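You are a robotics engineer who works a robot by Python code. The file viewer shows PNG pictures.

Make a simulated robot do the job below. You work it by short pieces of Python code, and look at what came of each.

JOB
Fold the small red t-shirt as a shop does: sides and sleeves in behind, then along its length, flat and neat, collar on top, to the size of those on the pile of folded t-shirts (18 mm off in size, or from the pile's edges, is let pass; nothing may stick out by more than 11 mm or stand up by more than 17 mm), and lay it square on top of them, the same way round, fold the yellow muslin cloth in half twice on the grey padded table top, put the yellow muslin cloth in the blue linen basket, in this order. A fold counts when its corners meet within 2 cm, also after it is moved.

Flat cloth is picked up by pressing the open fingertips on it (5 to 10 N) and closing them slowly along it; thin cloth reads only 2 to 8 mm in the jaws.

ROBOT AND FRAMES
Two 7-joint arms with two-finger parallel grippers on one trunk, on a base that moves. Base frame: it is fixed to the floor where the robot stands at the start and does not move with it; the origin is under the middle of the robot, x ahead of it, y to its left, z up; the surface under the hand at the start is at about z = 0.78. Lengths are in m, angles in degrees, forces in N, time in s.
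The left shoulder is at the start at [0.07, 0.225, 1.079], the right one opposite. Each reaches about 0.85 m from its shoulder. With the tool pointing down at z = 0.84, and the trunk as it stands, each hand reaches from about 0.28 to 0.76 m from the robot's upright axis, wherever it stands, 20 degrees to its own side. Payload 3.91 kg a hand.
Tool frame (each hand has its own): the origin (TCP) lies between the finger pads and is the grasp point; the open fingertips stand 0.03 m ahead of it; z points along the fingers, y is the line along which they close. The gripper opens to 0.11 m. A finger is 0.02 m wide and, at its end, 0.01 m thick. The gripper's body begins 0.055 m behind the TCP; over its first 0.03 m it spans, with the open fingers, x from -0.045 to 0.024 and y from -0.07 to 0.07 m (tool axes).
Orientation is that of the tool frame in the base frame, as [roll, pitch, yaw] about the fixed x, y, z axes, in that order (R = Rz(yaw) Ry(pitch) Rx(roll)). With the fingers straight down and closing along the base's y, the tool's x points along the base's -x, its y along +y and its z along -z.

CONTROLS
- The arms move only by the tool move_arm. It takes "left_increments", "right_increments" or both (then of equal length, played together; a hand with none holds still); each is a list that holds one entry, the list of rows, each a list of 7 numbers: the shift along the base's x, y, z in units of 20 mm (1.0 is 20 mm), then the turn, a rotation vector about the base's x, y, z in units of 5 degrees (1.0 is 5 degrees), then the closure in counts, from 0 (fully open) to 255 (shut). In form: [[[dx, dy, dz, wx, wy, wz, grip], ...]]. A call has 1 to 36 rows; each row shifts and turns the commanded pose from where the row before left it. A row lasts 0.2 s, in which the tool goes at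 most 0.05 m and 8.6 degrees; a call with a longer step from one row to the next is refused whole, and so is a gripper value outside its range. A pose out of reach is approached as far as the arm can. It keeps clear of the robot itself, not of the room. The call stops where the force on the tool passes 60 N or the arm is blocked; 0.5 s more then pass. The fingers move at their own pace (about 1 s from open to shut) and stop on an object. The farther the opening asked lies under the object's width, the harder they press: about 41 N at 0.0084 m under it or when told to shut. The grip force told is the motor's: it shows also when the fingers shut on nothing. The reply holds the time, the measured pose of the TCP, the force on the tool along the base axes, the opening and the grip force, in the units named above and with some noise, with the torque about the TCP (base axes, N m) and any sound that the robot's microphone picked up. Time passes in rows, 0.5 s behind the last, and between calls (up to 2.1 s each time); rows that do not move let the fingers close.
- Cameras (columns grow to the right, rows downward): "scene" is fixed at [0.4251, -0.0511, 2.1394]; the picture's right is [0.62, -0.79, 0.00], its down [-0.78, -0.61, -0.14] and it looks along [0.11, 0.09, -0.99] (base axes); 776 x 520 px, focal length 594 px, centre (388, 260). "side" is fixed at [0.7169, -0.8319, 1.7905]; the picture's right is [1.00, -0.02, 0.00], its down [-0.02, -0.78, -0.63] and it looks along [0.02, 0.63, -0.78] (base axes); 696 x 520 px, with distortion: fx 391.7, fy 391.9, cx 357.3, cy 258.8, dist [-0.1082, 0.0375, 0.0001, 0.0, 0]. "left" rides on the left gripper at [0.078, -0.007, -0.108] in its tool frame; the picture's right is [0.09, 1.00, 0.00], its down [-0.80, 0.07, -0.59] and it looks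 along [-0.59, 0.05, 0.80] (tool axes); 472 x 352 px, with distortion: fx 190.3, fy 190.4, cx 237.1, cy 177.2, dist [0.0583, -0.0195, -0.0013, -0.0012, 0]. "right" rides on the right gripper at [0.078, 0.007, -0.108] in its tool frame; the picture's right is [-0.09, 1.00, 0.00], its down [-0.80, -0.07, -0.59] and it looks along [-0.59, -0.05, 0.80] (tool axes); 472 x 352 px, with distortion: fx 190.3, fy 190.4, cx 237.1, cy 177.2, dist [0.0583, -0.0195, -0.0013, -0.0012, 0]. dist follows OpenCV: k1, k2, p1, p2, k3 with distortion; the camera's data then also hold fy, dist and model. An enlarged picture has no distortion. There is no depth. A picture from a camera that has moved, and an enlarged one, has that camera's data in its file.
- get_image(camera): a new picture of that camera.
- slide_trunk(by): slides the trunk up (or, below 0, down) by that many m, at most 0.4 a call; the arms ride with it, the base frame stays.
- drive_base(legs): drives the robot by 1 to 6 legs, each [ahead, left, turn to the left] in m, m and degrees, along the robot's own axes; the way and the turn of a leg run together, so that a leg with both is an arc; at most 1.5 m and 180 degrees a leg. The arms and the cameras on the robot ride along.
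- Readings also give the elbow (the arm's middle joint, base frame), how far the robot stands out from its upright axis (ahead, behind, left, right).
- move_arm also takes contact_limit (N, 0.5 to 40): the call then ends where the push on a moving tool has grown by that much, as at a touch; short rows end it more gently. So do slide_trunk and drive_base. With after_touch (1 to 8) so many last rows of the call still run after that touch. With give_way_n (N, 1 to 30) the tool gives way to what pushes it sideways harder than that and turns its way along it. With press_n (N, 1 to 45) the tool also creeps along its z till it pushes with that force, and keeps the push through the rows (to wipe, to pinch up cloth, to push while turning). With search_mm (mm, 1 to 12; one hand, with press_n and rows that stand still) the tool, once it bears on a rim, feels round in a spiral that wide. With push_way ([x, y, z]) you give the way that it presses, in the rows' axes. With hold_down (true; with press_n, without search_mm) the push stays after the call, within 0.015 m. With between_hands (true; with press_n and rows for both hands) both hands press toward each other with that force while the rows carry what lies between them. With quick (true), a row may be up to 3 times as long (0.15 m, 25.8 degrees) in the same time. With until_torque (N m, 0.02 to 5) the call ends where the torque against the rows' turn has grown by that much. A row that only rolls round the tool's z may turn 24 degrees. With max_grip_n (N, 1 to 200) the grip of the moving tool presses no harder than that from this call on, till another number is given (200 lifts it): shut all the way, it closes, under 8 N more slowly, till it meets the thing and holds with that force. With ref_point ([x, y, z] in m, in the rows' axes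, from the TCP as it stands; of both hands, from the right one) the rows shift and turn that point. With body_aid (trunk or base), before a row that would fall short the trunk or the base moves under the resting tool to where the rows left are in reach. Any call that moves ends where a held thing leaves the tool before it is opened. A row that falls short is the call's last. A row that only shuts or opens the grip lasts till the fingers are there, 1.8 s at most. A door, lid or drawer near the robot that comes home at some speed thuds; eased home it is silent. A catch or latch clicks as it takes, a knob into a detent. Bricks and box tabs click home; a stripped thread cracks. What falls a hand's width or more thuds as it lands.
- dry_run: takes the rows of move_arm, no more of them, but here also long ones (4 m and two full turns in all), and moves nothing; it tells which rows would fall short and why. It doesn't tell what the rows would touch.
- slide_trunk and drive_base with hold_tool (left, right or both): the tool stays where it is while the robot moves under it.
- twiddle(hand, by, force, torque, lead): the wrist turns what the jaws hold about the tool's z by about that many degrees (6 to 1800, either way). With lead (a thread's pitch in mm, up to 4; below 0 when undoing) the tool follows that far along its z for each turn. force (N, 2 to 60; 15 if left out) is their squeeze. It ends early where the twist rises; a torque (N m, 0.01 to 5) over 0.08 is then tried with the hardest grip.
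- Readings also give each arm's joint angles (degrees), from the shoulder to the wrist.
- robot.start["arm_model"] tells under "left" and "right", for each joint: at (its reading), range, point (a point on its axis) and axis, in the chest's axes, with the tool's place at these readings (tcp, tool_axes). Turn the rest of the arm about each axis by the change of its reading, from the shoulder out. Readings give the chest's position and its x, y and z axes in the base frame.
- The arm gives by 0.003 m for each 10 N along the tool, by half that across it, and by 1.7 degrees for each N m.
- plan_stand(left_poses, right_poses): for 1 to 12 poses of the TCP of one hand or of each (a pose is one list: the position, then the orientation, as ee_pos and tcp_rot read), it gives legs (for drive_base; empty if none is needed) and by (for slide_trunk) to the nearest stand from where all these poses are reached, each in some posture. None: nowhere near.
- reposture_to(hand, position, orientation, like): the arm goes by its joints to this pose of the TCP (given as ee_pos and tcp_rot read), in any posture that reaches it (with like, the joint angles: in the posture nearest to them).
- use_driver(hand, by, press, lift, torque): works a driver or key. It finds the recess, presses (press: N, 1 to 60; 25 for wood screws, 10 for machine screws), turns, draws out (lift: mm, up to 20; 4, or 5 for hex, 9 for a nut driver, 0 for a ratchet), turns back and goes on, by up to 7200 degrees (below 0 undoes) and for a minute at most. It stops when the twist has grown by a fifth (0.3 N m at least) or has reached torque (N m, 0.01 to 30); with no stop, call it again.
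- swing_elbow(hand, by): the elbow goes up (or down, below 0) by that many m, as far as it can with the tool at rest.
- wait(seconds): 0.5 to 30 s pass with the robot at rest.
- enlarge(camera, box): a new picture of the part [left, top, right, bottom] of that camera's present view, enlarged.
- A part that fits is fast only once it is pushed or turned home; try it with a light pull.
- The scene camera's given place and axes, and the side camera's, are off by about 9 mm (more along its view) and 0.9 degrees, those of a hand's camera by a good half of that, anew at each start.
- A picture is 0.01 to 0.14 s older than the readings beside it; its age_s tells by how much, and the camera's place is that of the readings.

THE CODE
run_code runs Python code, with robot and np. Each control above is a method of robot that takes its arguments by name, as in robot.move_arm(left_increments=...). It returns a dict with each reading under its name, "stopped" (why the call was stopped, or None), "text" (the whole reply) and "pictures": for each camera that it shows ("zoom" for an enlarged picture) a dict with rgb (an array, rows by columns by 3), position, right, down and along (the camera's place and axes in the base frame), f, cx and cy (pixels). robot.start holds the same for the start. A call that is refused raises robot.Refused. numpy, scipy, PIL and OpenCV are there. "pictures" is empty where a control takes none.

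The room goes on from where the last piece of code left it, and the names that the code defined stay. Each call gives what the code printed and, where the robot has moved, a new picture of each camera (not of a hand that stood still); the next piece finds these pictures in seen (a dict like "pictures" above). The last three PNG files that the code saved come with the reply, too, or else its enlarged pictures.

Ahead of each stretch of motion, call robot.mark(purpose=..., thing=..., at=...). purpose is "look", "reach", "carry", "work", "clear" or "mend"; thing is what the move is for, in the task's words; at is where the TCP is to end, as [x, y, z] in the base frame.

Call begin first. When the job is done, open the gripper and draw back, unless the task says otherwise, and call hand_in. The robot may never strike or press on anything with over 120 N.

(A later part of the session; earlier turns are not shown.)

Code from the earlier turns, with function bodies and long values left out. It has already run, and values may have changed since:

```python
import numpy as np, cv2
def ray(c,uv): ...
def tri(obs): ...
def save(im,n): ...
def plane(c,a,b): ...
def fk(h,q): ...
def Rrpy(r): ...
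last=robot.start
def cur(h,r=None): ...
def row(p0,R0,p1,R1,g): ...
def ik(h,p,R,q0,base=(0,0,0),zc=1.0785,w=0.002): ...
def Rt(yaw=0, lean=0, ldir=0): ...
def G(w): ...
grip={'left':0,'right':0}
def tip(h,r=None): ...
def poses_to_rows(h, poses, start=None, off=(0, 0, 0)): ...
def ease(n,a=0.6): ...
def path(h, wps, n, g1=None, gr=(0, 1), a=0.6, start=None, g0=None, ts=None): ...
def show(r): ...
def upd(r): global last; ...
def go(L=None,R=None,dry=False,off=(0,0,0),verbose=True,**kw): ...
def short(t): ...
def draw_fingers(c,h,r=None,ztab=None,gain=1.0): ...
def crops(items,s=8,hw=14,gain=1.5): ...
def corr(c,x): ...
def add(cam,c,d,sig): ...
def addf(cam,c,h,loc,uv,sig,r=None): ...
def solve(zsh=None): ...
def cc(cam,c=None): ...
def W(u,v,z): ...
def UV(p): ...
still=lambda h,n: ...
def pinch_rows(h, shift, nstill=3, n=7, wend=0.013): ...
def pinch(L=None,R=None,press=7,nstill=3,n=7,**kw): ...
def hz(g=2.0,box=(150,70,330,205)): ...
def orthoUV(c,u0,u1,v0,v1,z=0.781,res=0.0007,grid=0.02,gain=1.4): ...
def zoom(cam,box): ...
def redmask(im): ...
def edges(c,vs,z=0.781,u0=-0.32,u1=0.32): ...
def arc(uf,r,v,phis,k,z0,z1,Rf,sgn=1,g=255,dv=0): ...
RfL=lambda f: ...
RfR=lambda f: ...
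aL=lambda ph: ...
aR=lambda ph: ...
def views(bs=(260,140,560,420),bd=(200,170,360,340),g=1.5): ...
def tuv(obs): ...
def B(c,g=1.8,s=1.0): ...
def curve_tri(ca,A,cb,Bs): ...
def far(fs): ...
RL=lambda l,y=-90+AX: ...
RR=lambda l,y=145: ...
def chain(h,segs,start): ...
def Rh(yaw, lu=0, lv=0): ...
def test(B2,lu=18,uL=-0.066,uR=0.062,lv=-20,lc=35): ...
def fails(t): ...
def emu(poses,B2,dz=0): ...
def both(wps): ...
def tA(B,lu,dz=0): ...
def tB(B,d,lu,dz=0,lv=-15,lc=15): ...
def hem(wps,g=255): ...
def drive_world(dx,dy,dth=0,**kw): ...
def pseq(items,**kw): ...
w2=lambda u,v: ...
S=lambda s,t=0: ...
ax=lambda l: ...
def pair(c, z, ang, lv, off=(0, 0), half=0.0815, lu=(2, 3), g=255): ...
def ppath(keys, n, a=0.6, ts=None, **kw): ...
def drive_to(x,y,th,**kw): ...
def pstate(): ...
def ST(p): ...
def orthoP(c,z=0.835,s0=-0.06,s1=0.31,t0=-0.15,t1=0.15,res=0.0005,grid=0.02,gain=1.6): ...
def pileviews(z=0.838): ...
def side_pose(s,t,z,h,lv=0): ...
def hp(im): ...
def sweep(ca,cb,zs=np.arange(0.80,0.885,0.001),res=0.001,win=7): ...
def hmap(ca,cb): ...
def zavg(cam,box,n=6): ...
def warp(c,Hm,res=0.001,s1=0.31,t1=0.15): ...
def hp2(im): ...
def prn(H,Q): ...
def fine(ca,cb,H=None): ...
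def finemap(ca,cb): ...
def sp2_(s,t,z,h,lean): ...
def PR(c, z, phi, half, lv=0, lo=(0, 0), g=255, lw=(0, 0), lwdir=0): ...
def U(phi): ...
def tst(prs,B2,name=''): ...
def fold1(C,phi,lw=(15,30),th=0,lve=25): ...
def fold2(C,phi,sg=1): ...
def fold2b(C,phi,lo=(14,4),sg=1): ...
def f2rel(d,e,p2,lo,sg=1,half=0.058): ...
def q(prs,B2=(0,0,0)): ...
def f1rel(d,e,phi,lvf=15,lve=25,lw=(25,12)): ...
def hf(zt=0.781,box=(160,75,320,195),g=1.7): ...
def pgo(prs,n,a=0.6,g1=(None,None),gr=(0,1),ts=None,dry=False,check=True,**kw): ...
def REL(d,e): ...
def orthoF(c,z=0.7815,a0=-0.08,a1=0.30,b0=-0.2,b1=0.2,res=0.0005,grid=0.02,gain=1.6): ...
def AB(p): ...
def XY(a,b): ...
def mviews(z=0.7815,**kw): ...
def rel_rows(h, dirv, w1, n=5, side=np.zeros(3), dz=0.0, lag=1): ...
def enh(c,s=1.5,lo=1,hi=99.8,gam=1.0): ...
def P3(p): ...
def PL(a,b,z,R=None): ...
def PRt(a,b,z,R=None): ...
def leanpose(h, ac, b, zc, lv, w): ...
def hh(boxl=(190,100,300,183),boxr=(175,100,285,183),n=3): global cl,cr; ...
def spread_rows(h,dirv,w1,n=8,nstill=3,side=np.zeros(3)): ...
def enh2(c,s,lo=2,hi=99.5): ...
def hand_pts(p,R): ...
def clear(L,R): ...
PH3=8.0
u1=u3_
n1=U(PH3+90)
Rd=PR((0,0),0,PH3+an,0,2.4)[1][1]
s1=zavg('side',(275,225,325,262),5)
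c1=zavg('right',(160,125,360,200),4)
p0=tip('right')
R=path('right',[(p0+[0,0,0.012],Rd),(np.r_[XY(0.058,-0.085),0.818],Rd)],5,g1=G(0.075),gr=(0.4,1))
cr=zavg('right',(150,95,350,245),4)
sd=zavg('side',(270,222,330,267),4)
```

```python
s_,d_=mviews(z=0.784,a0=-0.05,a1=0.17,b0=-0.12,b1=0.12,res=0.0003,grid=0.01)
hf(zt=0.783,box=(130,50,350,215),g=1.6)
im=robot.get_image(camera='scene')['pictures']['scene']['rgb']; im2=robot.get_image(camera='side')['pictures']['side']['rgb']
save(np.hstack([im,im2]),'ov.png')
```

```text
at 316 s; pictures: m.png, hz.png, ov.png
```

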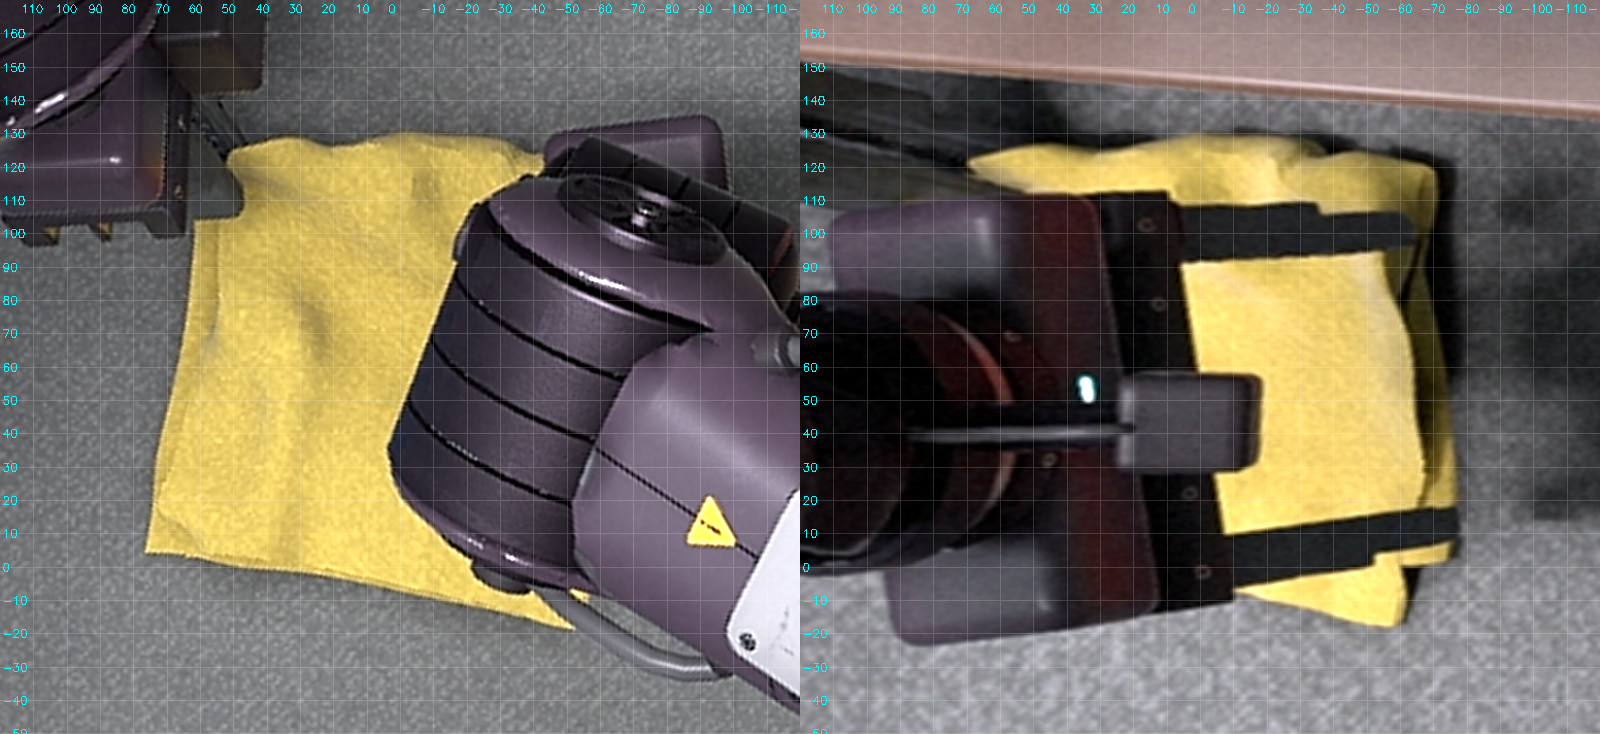

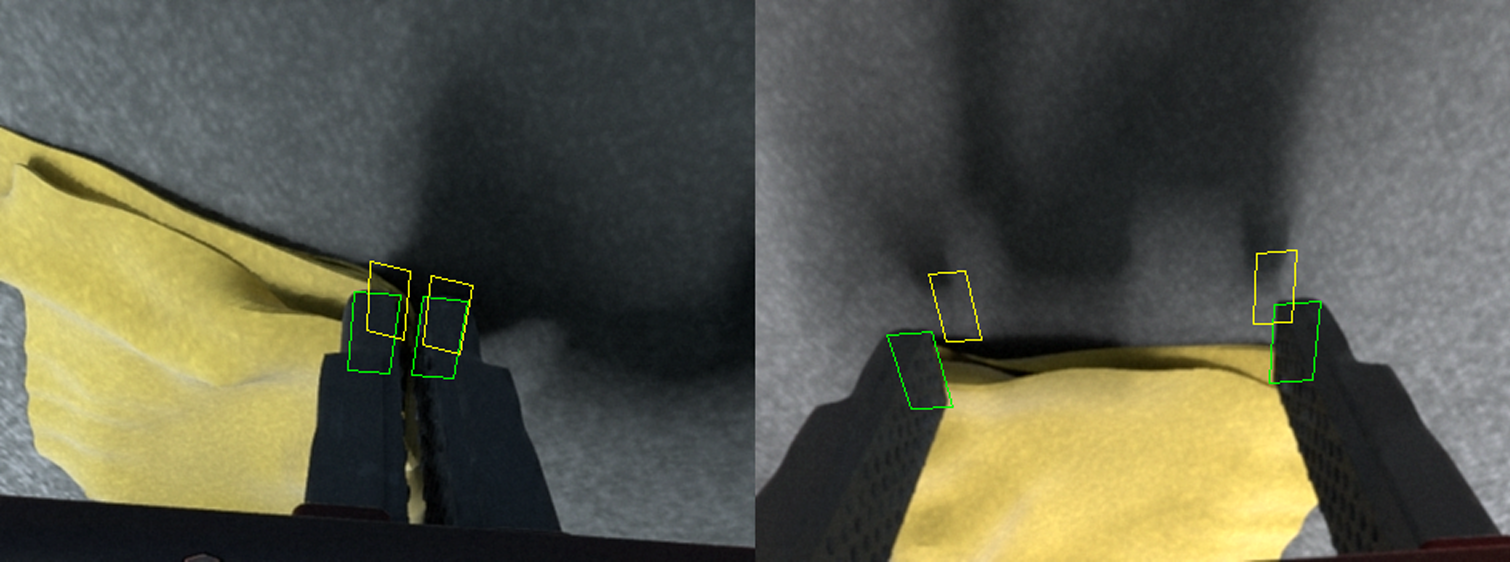

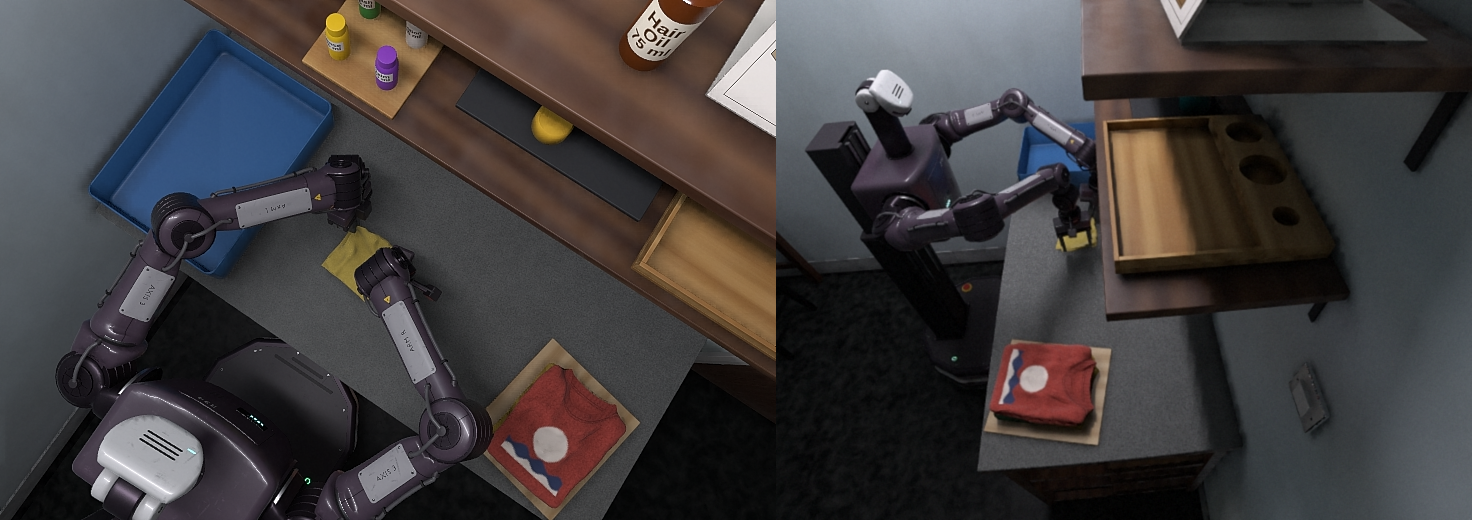

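```python
c=XY(0.0515,-0.0695); ph=PH3+7
pR=PR(c,0.7925,ph,0.0,lv=1.4)[1]
print(pR[0],pR[1].as_euler('xyz',degrees=True))
robot.mark(purpose='mend',thing='yellow muslin cloth',at=[float(v) for v in pR[0]+[0,0,0.03]])
R=path('right',[(pR[0],pR[1])],5,g1=G(0.078))
r=go(R=R)
print(P3(tip('right')))
c_=zavg('right',(130,50,350,215),4); im=draw_fingers(c_,'right',ztab=0.783,gain=1.6)
save(cv2.resize(im,None,fx=2.4,fy=2.4,interpolation=cv2.INTER_CUBIC),'hz.png')
s_,d_=mviews(z=0.784,a0=-0.05,a1=0.17,b0=-0.12,b1=0.12,res=0.0003,grid=0.01)
```

```text
[0.5501 0.0367 0.7925] [-178.6   -0.   -75. ]
t 317.6 stopped None
  left tip [0.5959 0.1664 0.794 ] rot [-165.0, 9.7, 100.4] F [3.8, 2.3, -2.2] w 0.0051 gf 9.0 q [107.3, 2.3, -130.9, 56.2, -62.4, 53.6, 61.7]
  right tip [0.5503 0.036  0.7922] rot [-178.4, 0.2, -75.0] F [1.4, 0.7, -0.2] w 0.0776 gf 0.0 q [112.4, 20.6, -118.9, 93.3, -67.1, 18.1, 61.4]
  base [0.033, 0.0796, 5.0] chest [0.0387, 0.0791, 1.0778]
[ 0.0516 -0.0702  0.7922]
at 318 s; pictures: scene, right, side, hz.png, m.png
```

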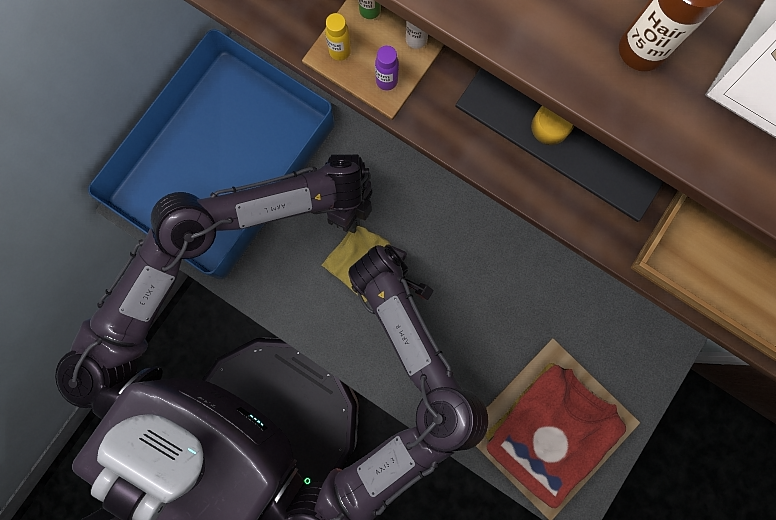

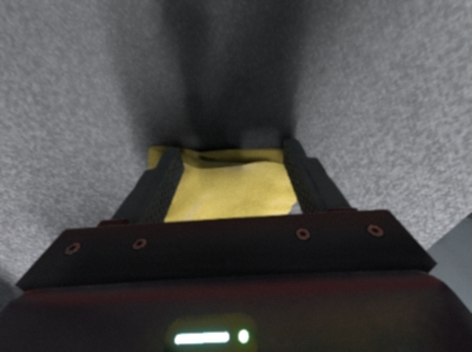

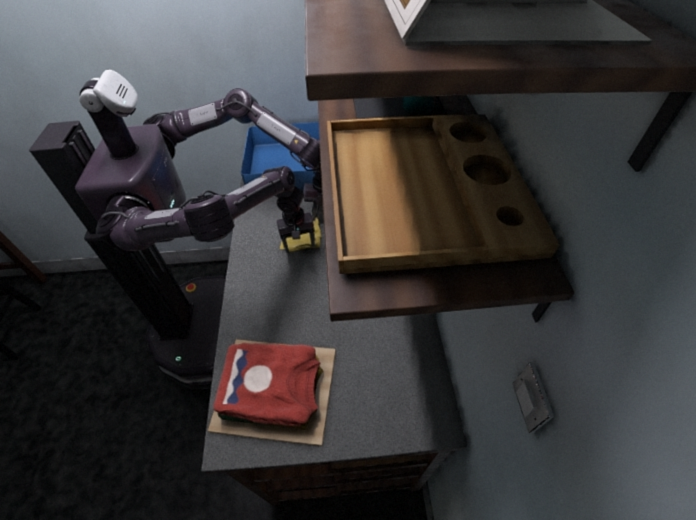

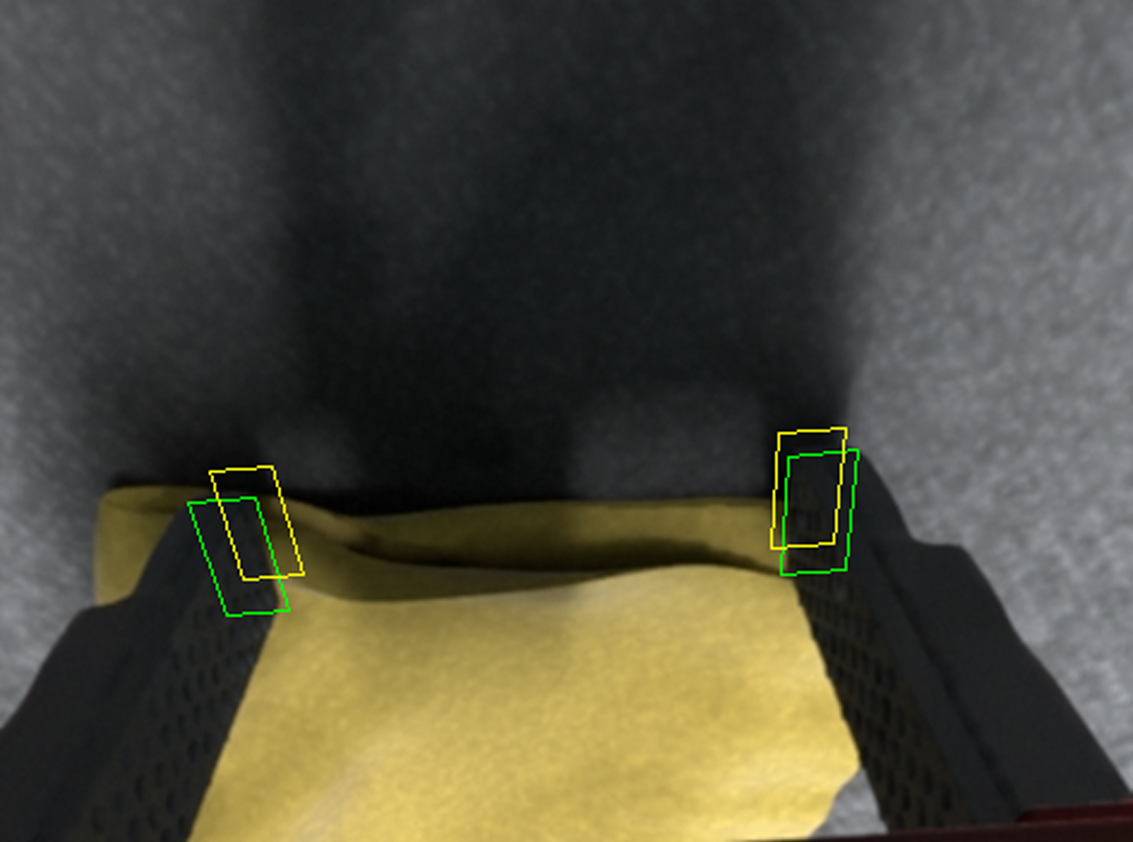

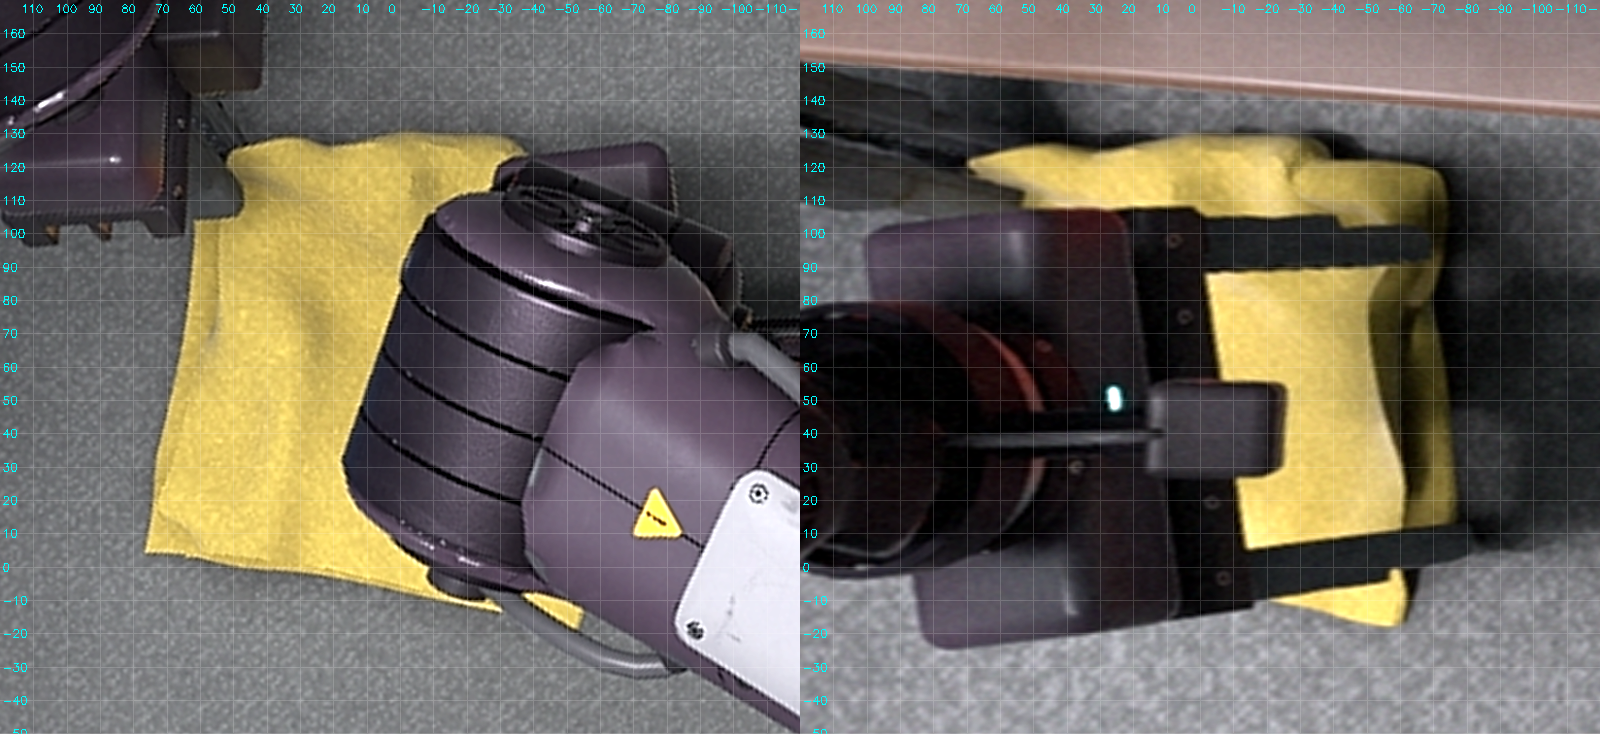

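```python
dv=np.array(U(PH3+7)); dv=np.r_[dv[:2],0] if len(dv)==2 else dv
print(dv)
robot.mark(purpose='mend',thing='yellow muslin cloth',at=[float(v) for v in tip('right')+dv*0.008+[0,0,0.021]])
w1=0.0925
rows=spread_rows('right',dv,w1,n=5,nstill=6)
r=upd(robot.move_arm(right_increments=rows,press_n=6.5,push_way=[0,0,-1])); grip['right']=G(w1); show(r)
print(P3(tip('right')), r.get('right_torque'), [k for k in r.keys()])
c_=zavg('right',(110,50,370,235),4); im=draw_fingers(c_,'right',ztab=0.783,gain=1.6)
save(cv2.resize(im,None,fx=2.0,fy=2.0,interpolation=cv2.INTER_CUBIC),'hz.png')
s_,d_=mviews(z=0.784,a0=-0.05,a1=0.17,b0=-0.12,b1=0.12,res=0.0003,grid=0.01)
```

```text
[0.9659 0.2588 0.    ]
t 320.3 stopped None
  left tip [0.5954 0.1664 0.7942] rot [-165.0, 9.7, 100.4] F [3.9, 2.5, -2.4] w 0.0051 gf 8.6 q [107.2, 2.1, -131.0, 56.0, -62.3, 53.8, 61.6]
  right tip [0.5554 0.0383 0.7828] rot [-179.1, 0.2, -74.9] F [-2.0, -1.6, 7.4] w 0.0928 gf 0.5 q [110.8, 19.1, -119.5, 90.3, -66.8, 18.6, 60.0]
  base [0.033, 0.0796, 5.0] chest [0.0374, 0.079, 1.0779]
[ 0.057  -0.0686  0.7828] None ['stopped', 'text', 'time', 'left_ee_pos', 'left_tcp_rot', 'left_ft_force', 'left_ft_torque', 'left_gripper_width', 'left_grip_force', 'left_joint angles', 'left_elbow', 'right_ee_pos', 'right_tcp_rot', 'right_ft_force', 'right_ft_torque', 'right_gripper_width', 'right_grip_force', 'right_joint angles', 'right_elbow', "right joints allow a turn about the tool's z of", 'trunk travel left (down, up)', 'robot x, y, heading', 'stands out', 'chest position', 'chest axes', 'pictures']
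at 320 s; pictures: scene, right, side, hz.png, m.png
```

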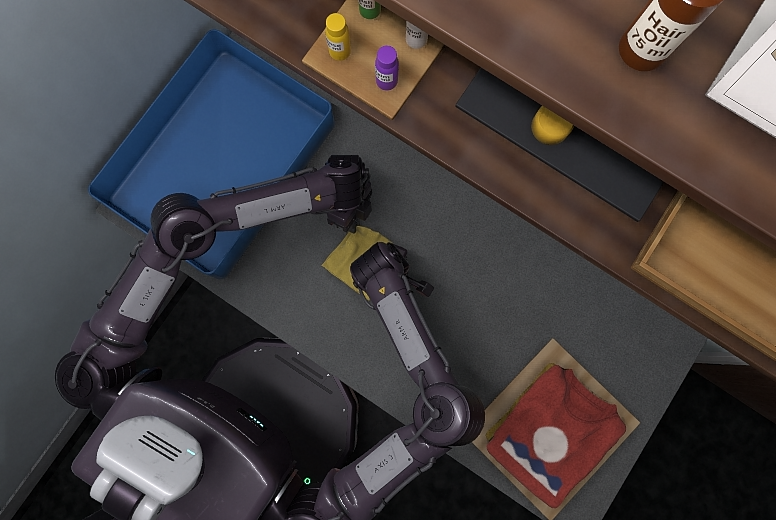

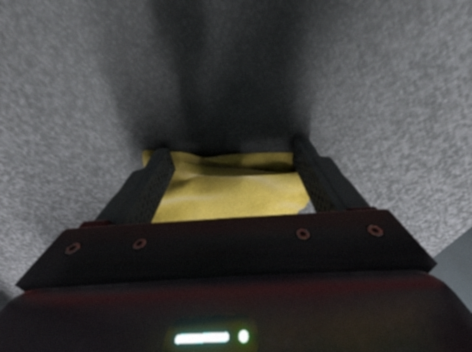

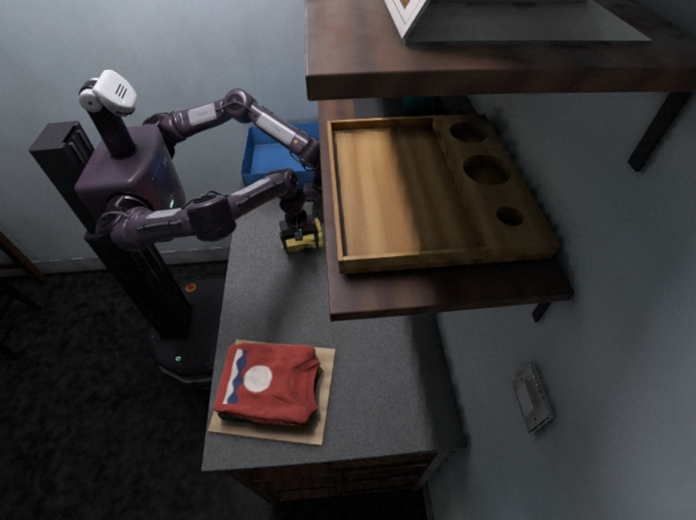

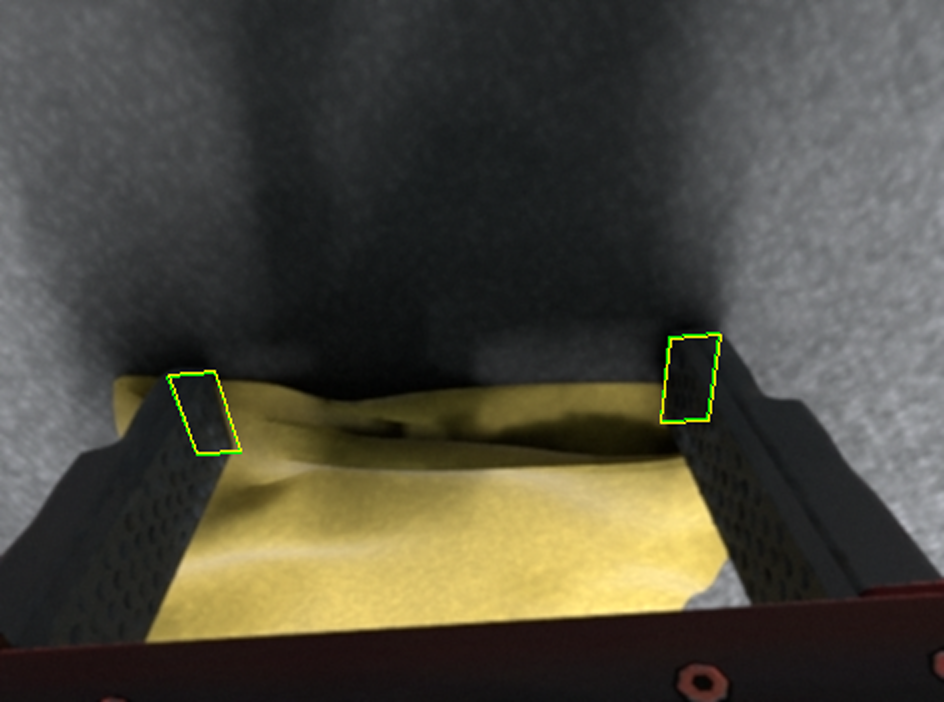

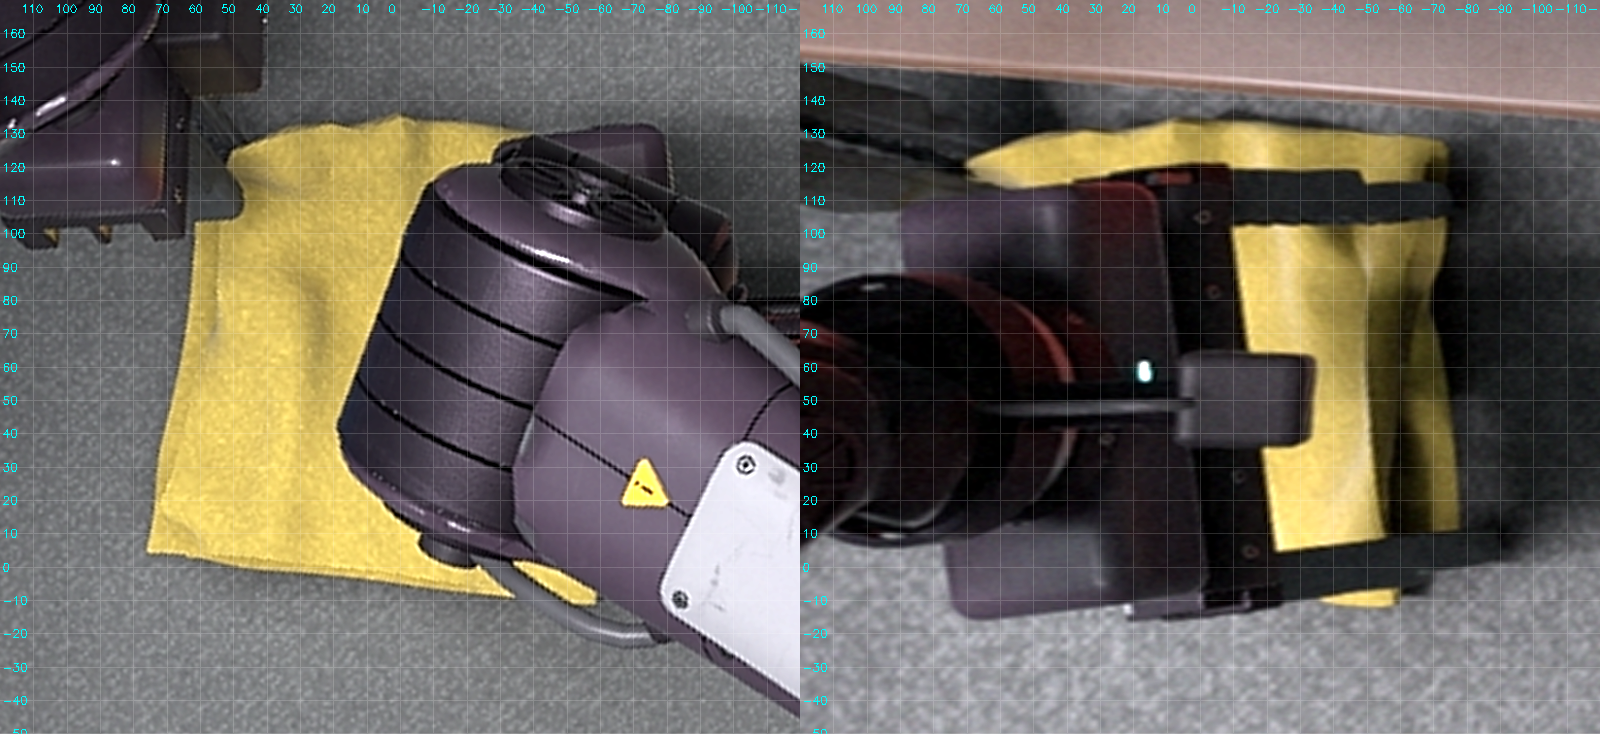

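```python
print(last['right_ft_torque'],last['right_ft_force'])
robot.mark(purpose='mend',thing='yellow muslin cloth',at=[float(v) for v in tip('right')+dv*0.006+[0,0,0.03]])
w1=0.104
rows=spread_rows('right',dv,w1,n=4,nstill=1,side=dv*0.001)
r=upd(robot.move_arm(right_increments=rows,press_n=6.5,push_way=[0,0,-1])); grip['right']=G(w1); show(r)
print(P3(tip('right')), r['right_ft_torque'])
c_=zavg('right',(110,50,370,235),4); im=draw_fingers(c_,'right',ztab=0.783,gain=1.6)
save(cv2.resize(im,None,fx=2.0,fy=2.0,interpolation=cv2.INTER_CUBIC),'hz.png')
s_,d_=mviews(z=0.784,a0=-0.05,a1=0.17,b0=-0.12,b1=0.12,res=0.0003,grid=0.01)
```

```text
[-0.21, 0.46, 0.15] [-2.0, -1.6, 7.4]
t 322.9 stopped None
  left tip [0.5958 0.1667 0.794 ] rot [-165.0, 9.7, 100.4] F [2.8, 2.7, -2.4] w 0.0051 gf 8.6 q [107.2, 2.2, -131.0, 56.1, -62.3, 53.7, 61.7]
  right tip [0.5636 0.0401 0.783 ] rot [-178.9, 0.5, -75.0] F [0.0, 2.1, 6.0] w 0.1037 gf 0.0 q [110.5, 18.7, -119.5, 88.6, -66.7, 19.0, 59.0]
  base [0.033, 0.0797, 5.0] chest [0.0383, 0.0794, 1.0778]
[ 0.0653 -0.068   0.783 ] [-0.35, 0.18, 0.01]
at 323 s; pictures: scene, right, side, hz.png, m.png
```

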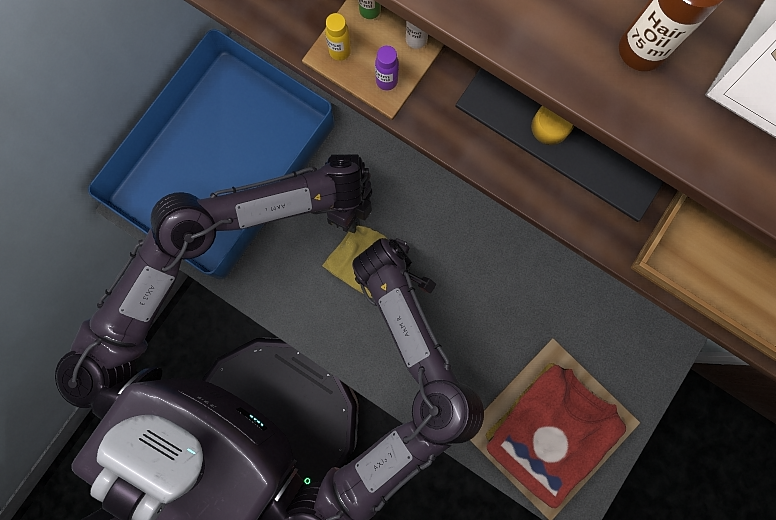

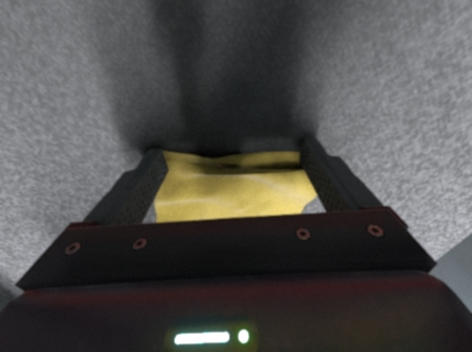

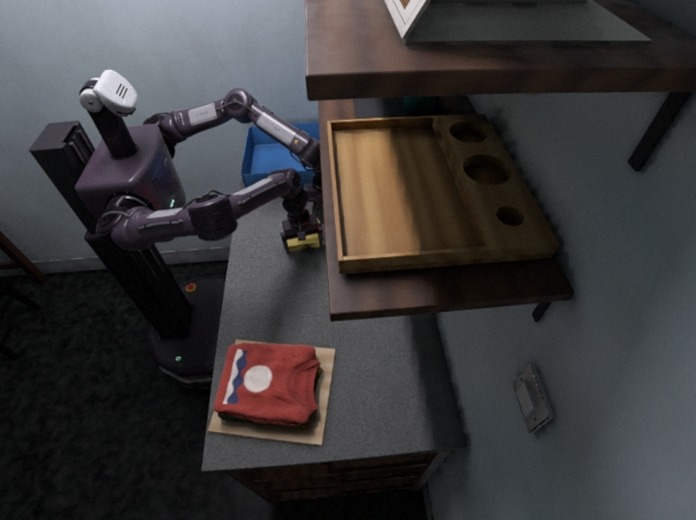

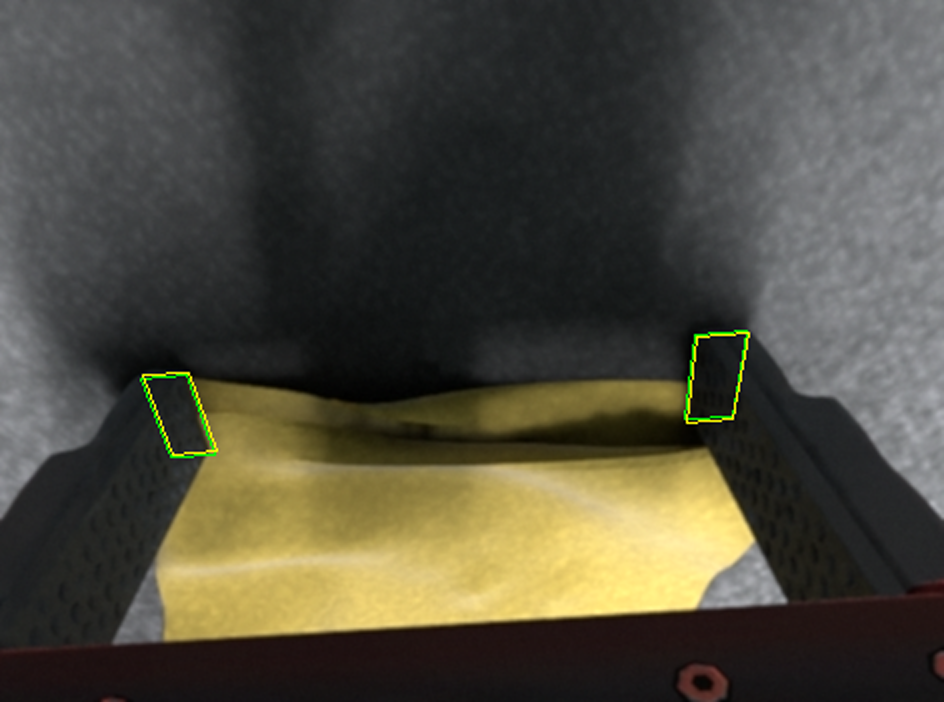

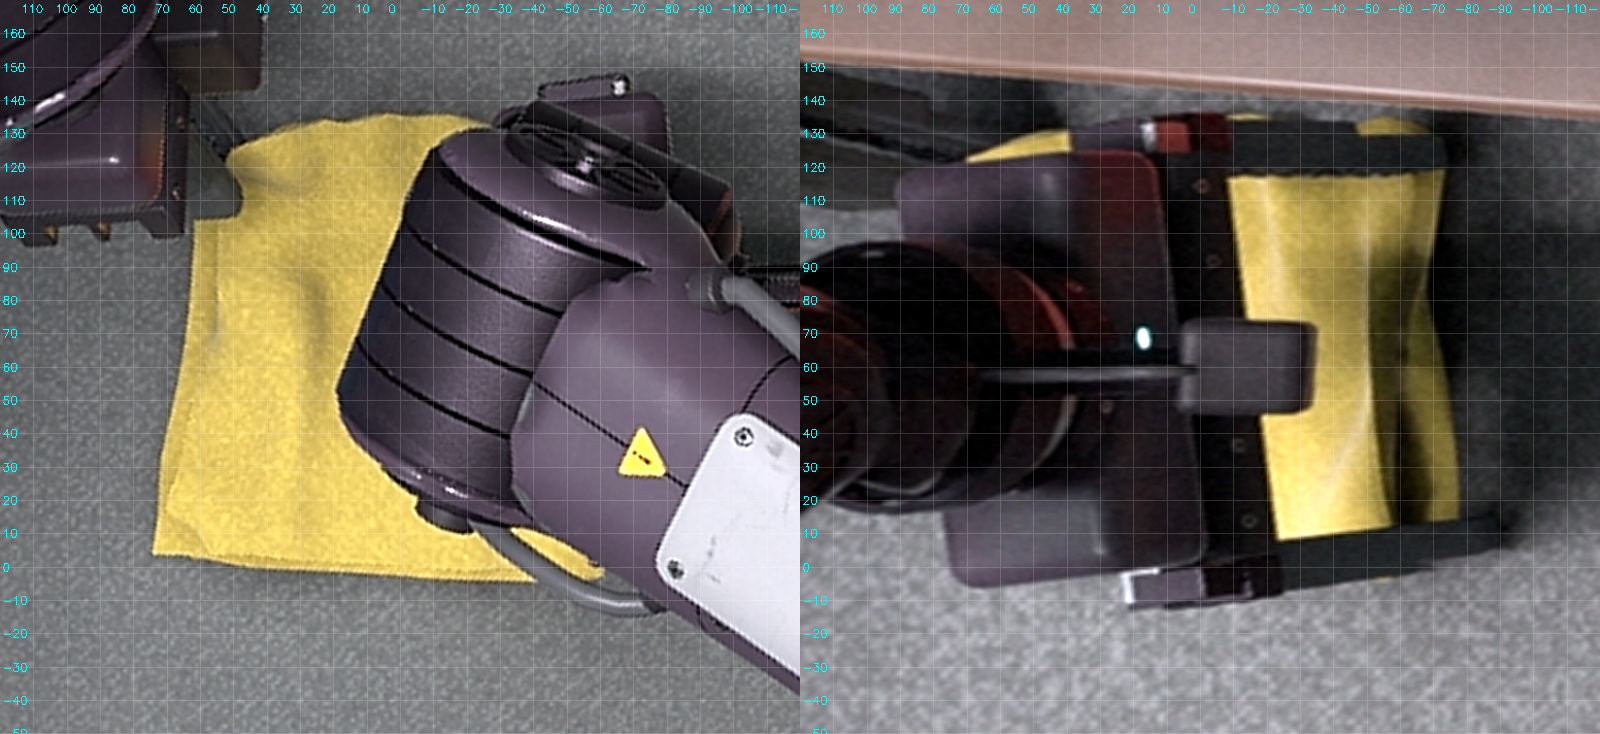

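```python
uA=np.r_[u1,0]; nB=np.r_[n1,0]
pl,Rl=tip('left'),cur('left')[1]
ydir=Rl.apply([0,1,0]); ydir=ydir*np.sign(ydir@uA); print('left closing dir',ydir)
yh=ydir.copy()
L1=rel_rows('left',yh,0.034,n=4,dz=0.002)
# then up and over toward the corner
hov=PR(XY(0.022,0.075),0.825,PH3+0,0.0,lv=0,lo=(6,0))[0]
up1=L1[-1][0]+np.array([0,0,0.024])+nB*0.006
L2=path('left',[(up1,Rl),(hov[0],hov[1])],9,start=(L1[-1][0],Rl),g0=L1[-1][2])
L=L1+L2
pr,Rr=tip('right'),cur('right')[1]
tgt=PR(XY(0.075,-0.125),0.835,PH3,0.0,lv=0,lo=(0,6))[1]
R=path('right',[(pr+[0,0,0.022],Rr),(tgt[0],tgt[1])],len(L),g1=G(0.06),gr=(0.4,1))
print(short(go(L,R,dry=True)))
print(min(clear([l],[r_]) if False else 1 for l,r_ in zip(L,R)))
```

```text
left closing dir [ 0.9579  0.1315 -0.2551]
OK
1
at 323 s; pictures: scene, side
```

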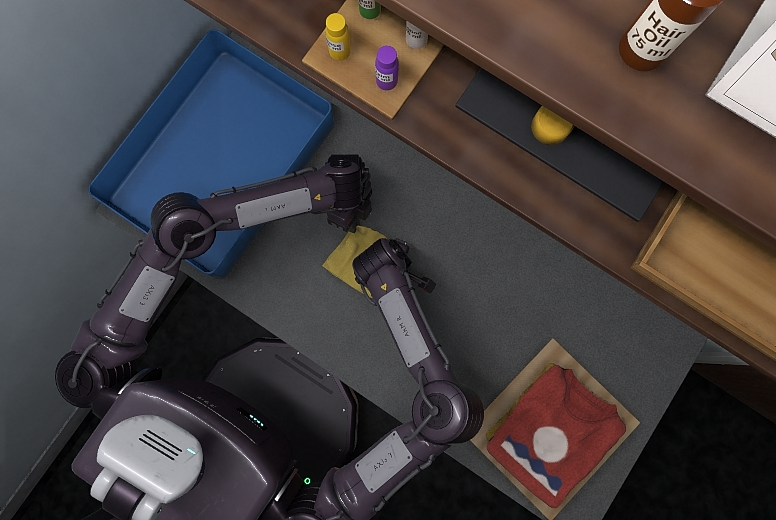

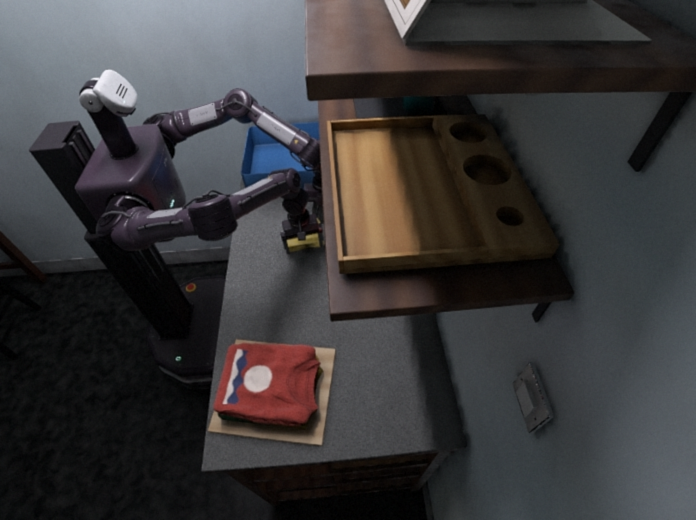

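```python
hov=PR(XY(0.012,0.088),0.822,PH3-45,0.0,lv=0,lo=(3,0))[0]
L2=path('left',[(up1,Rl),(hov[0],hov[1])],11,start=(L1[-1][0],Rl),g0=L1[-1][2])
L=L1+L2
R=path('right',[(pr+[0,0,0.022],Rr),(tgt[0],tgt[1])],10,g1=G(0.06),gr=(0.4,1)); R=R+[R[-1]]*(len(L)-len(R))
t=go(L,R,dry=True); print(short(t),fails(t),clear(L,R))
if not fails(t):
    robot.mark(purpose='clear',thing='yellow muslin cloth',at=[float(v) for v in hov[0]+[0,0,0.03]])
    r=go(L,R)
    s_,d_=mviews(z=0.784,a0=-0.05,a1=0.17,b0=-0.12,b1=0.12,res=0.0003,grid=0.01)
    hf(zt=0.783,box=(110,60,370,235),g=1.5)
```

```text
OK {} 0.058003966739463717
t 326.7 stopped None
  left tip [0.4886 0.1871 0.822 ] rot [179.9, 3.1, 53.3] F [1.4, -1.8, -1.6] w 0.0339 gf 0.1 q [124.7, 18.8, -126.5, 103.7, -56.7, 28.4, 41.0]
  right tip [ 0.5811 -0.0157  0.8323] rot [-179.7, 5.6, -82.0] F [0.7, 1.0, -0.3] w 0.0605 gf 0.0 q [114.8, 30.0, -117.8, 89.3, -70.2, 24.3, 55.8]
  base [0.033, 0.0796, 5.0] chest [0.0382, 0.0791, 1.0779]
at 327 s; pictures: scene, right, left, side, m.png, hz.png
```

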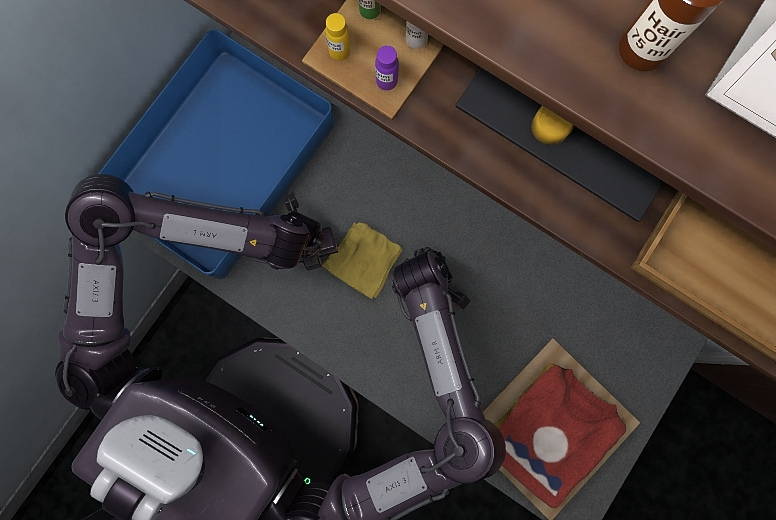

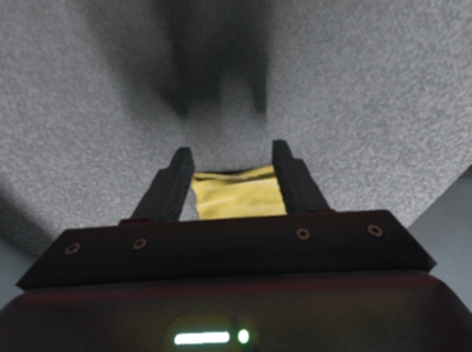

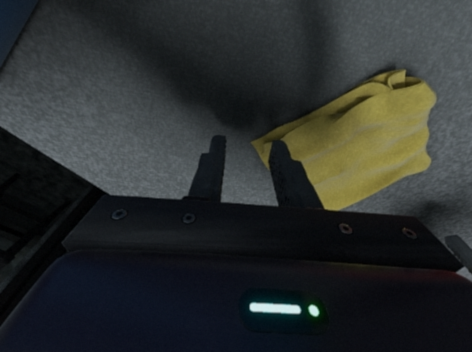

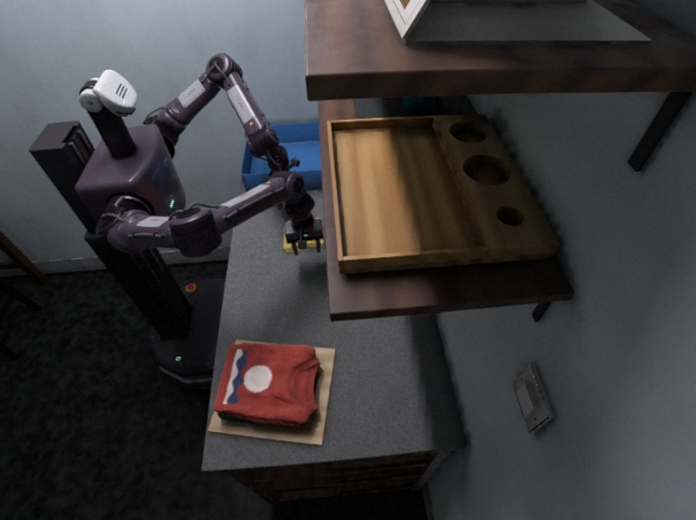

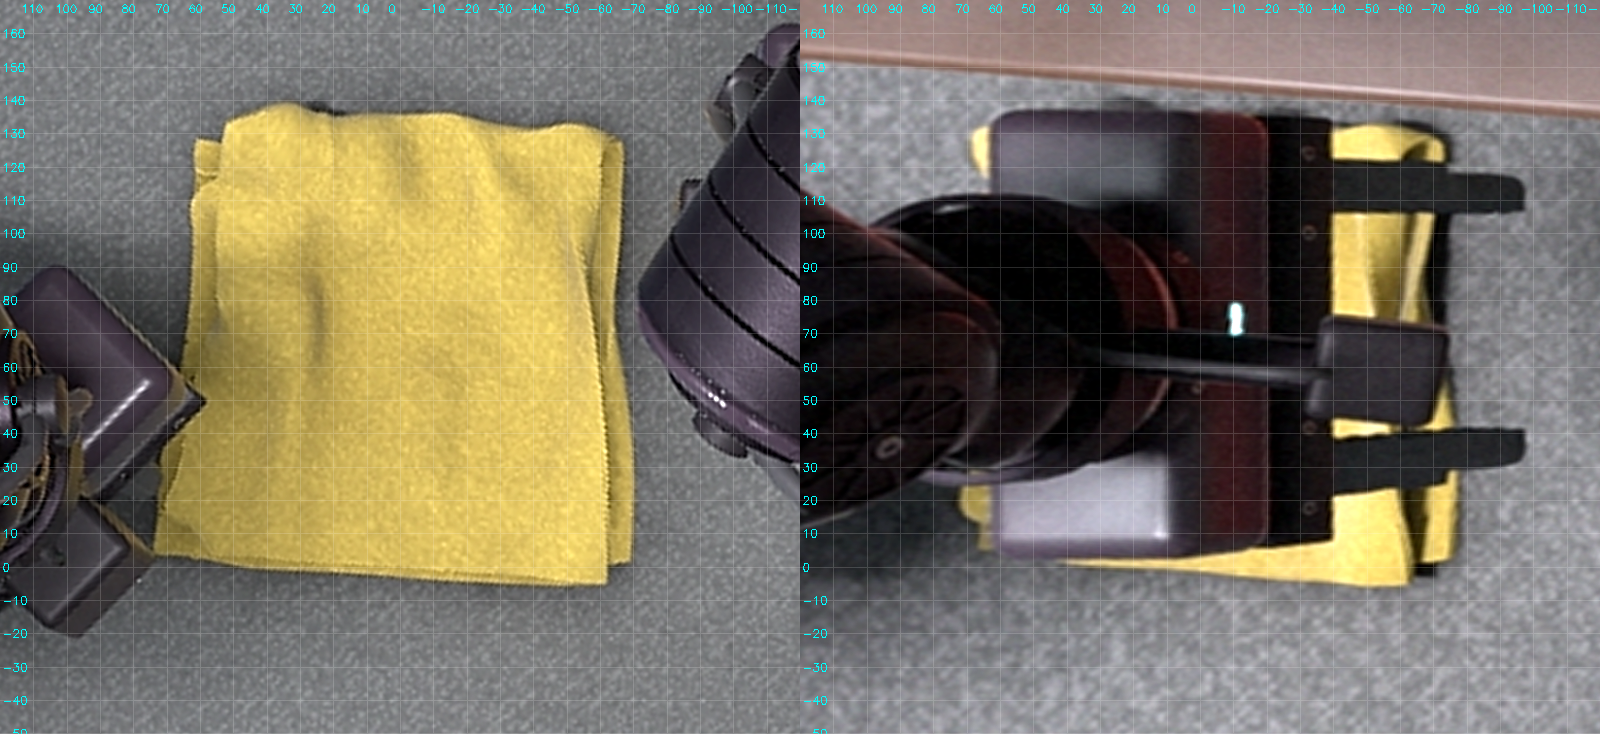

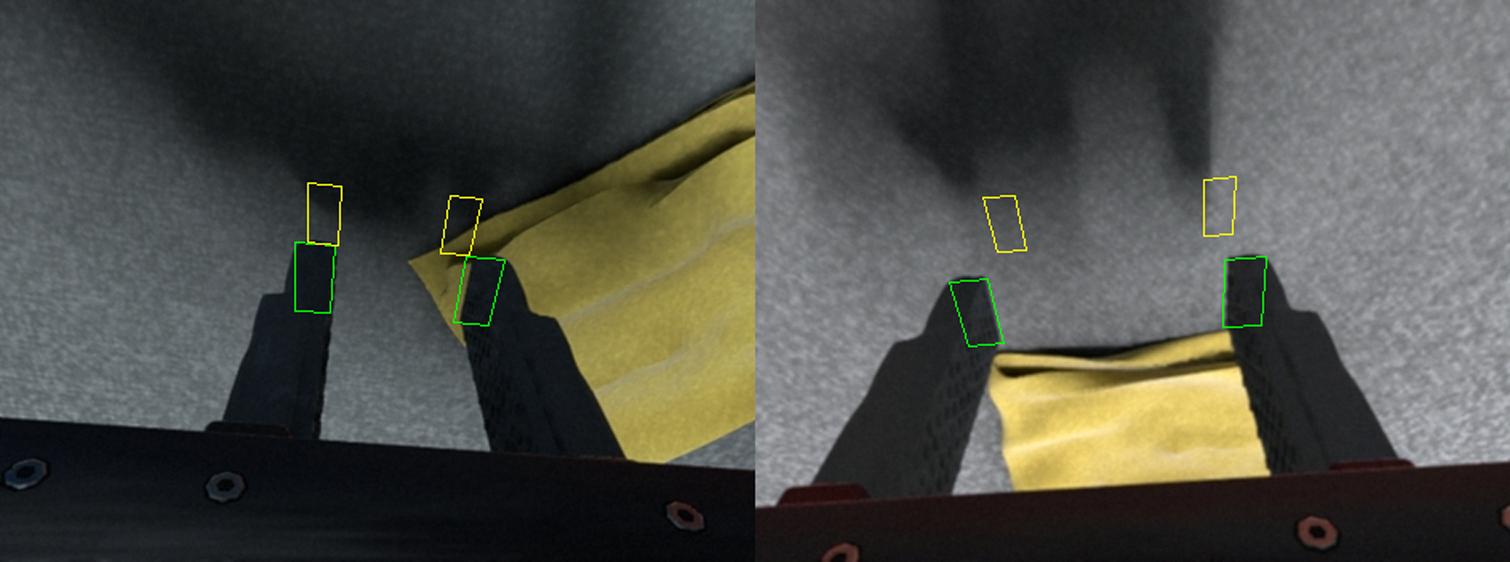

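```python
cL=zavg('left',(230,50,450,215),8)
im=np.clip(cL['rgb']*2.0,0,255).astype(np.uint8)
save(cv2.resize(im,None,fx=2.8,fy=2.8,interpolation=cv2.INTER_CUBIC),'a.png')
c2=zavg('left',(238,115,318,175),8); c3=zavg('left',(360,55,440,115),8)
save(cv2.resize(np.hstack([np.clip(c2['rgb']*2.2,0,255),np.clip(c3['rgb']*2.0,0,255)]).astype(np.uint8),None,fx=1.7,fy=1.7,interpolation=cv2.INTER_CUBIC),'b.png')
cS=zavg('scene',(305,205,425,305),8)
save(np.hstack([orthoF(cS,0.785,a0=-0.03,a1=0.16,b0=-0.09,b1=0.1,res=0.00025,grid=0.01,gain=1.5),orthoF(cL,0.785,a0=-0.03,a1=0.16,b0=-0.09,b1=0.1,res=0.00025,grid=0.01,gain=2.0)]),'c.png')
```

```text
at 327 s; pictures: a.png, b.png, c.png
```

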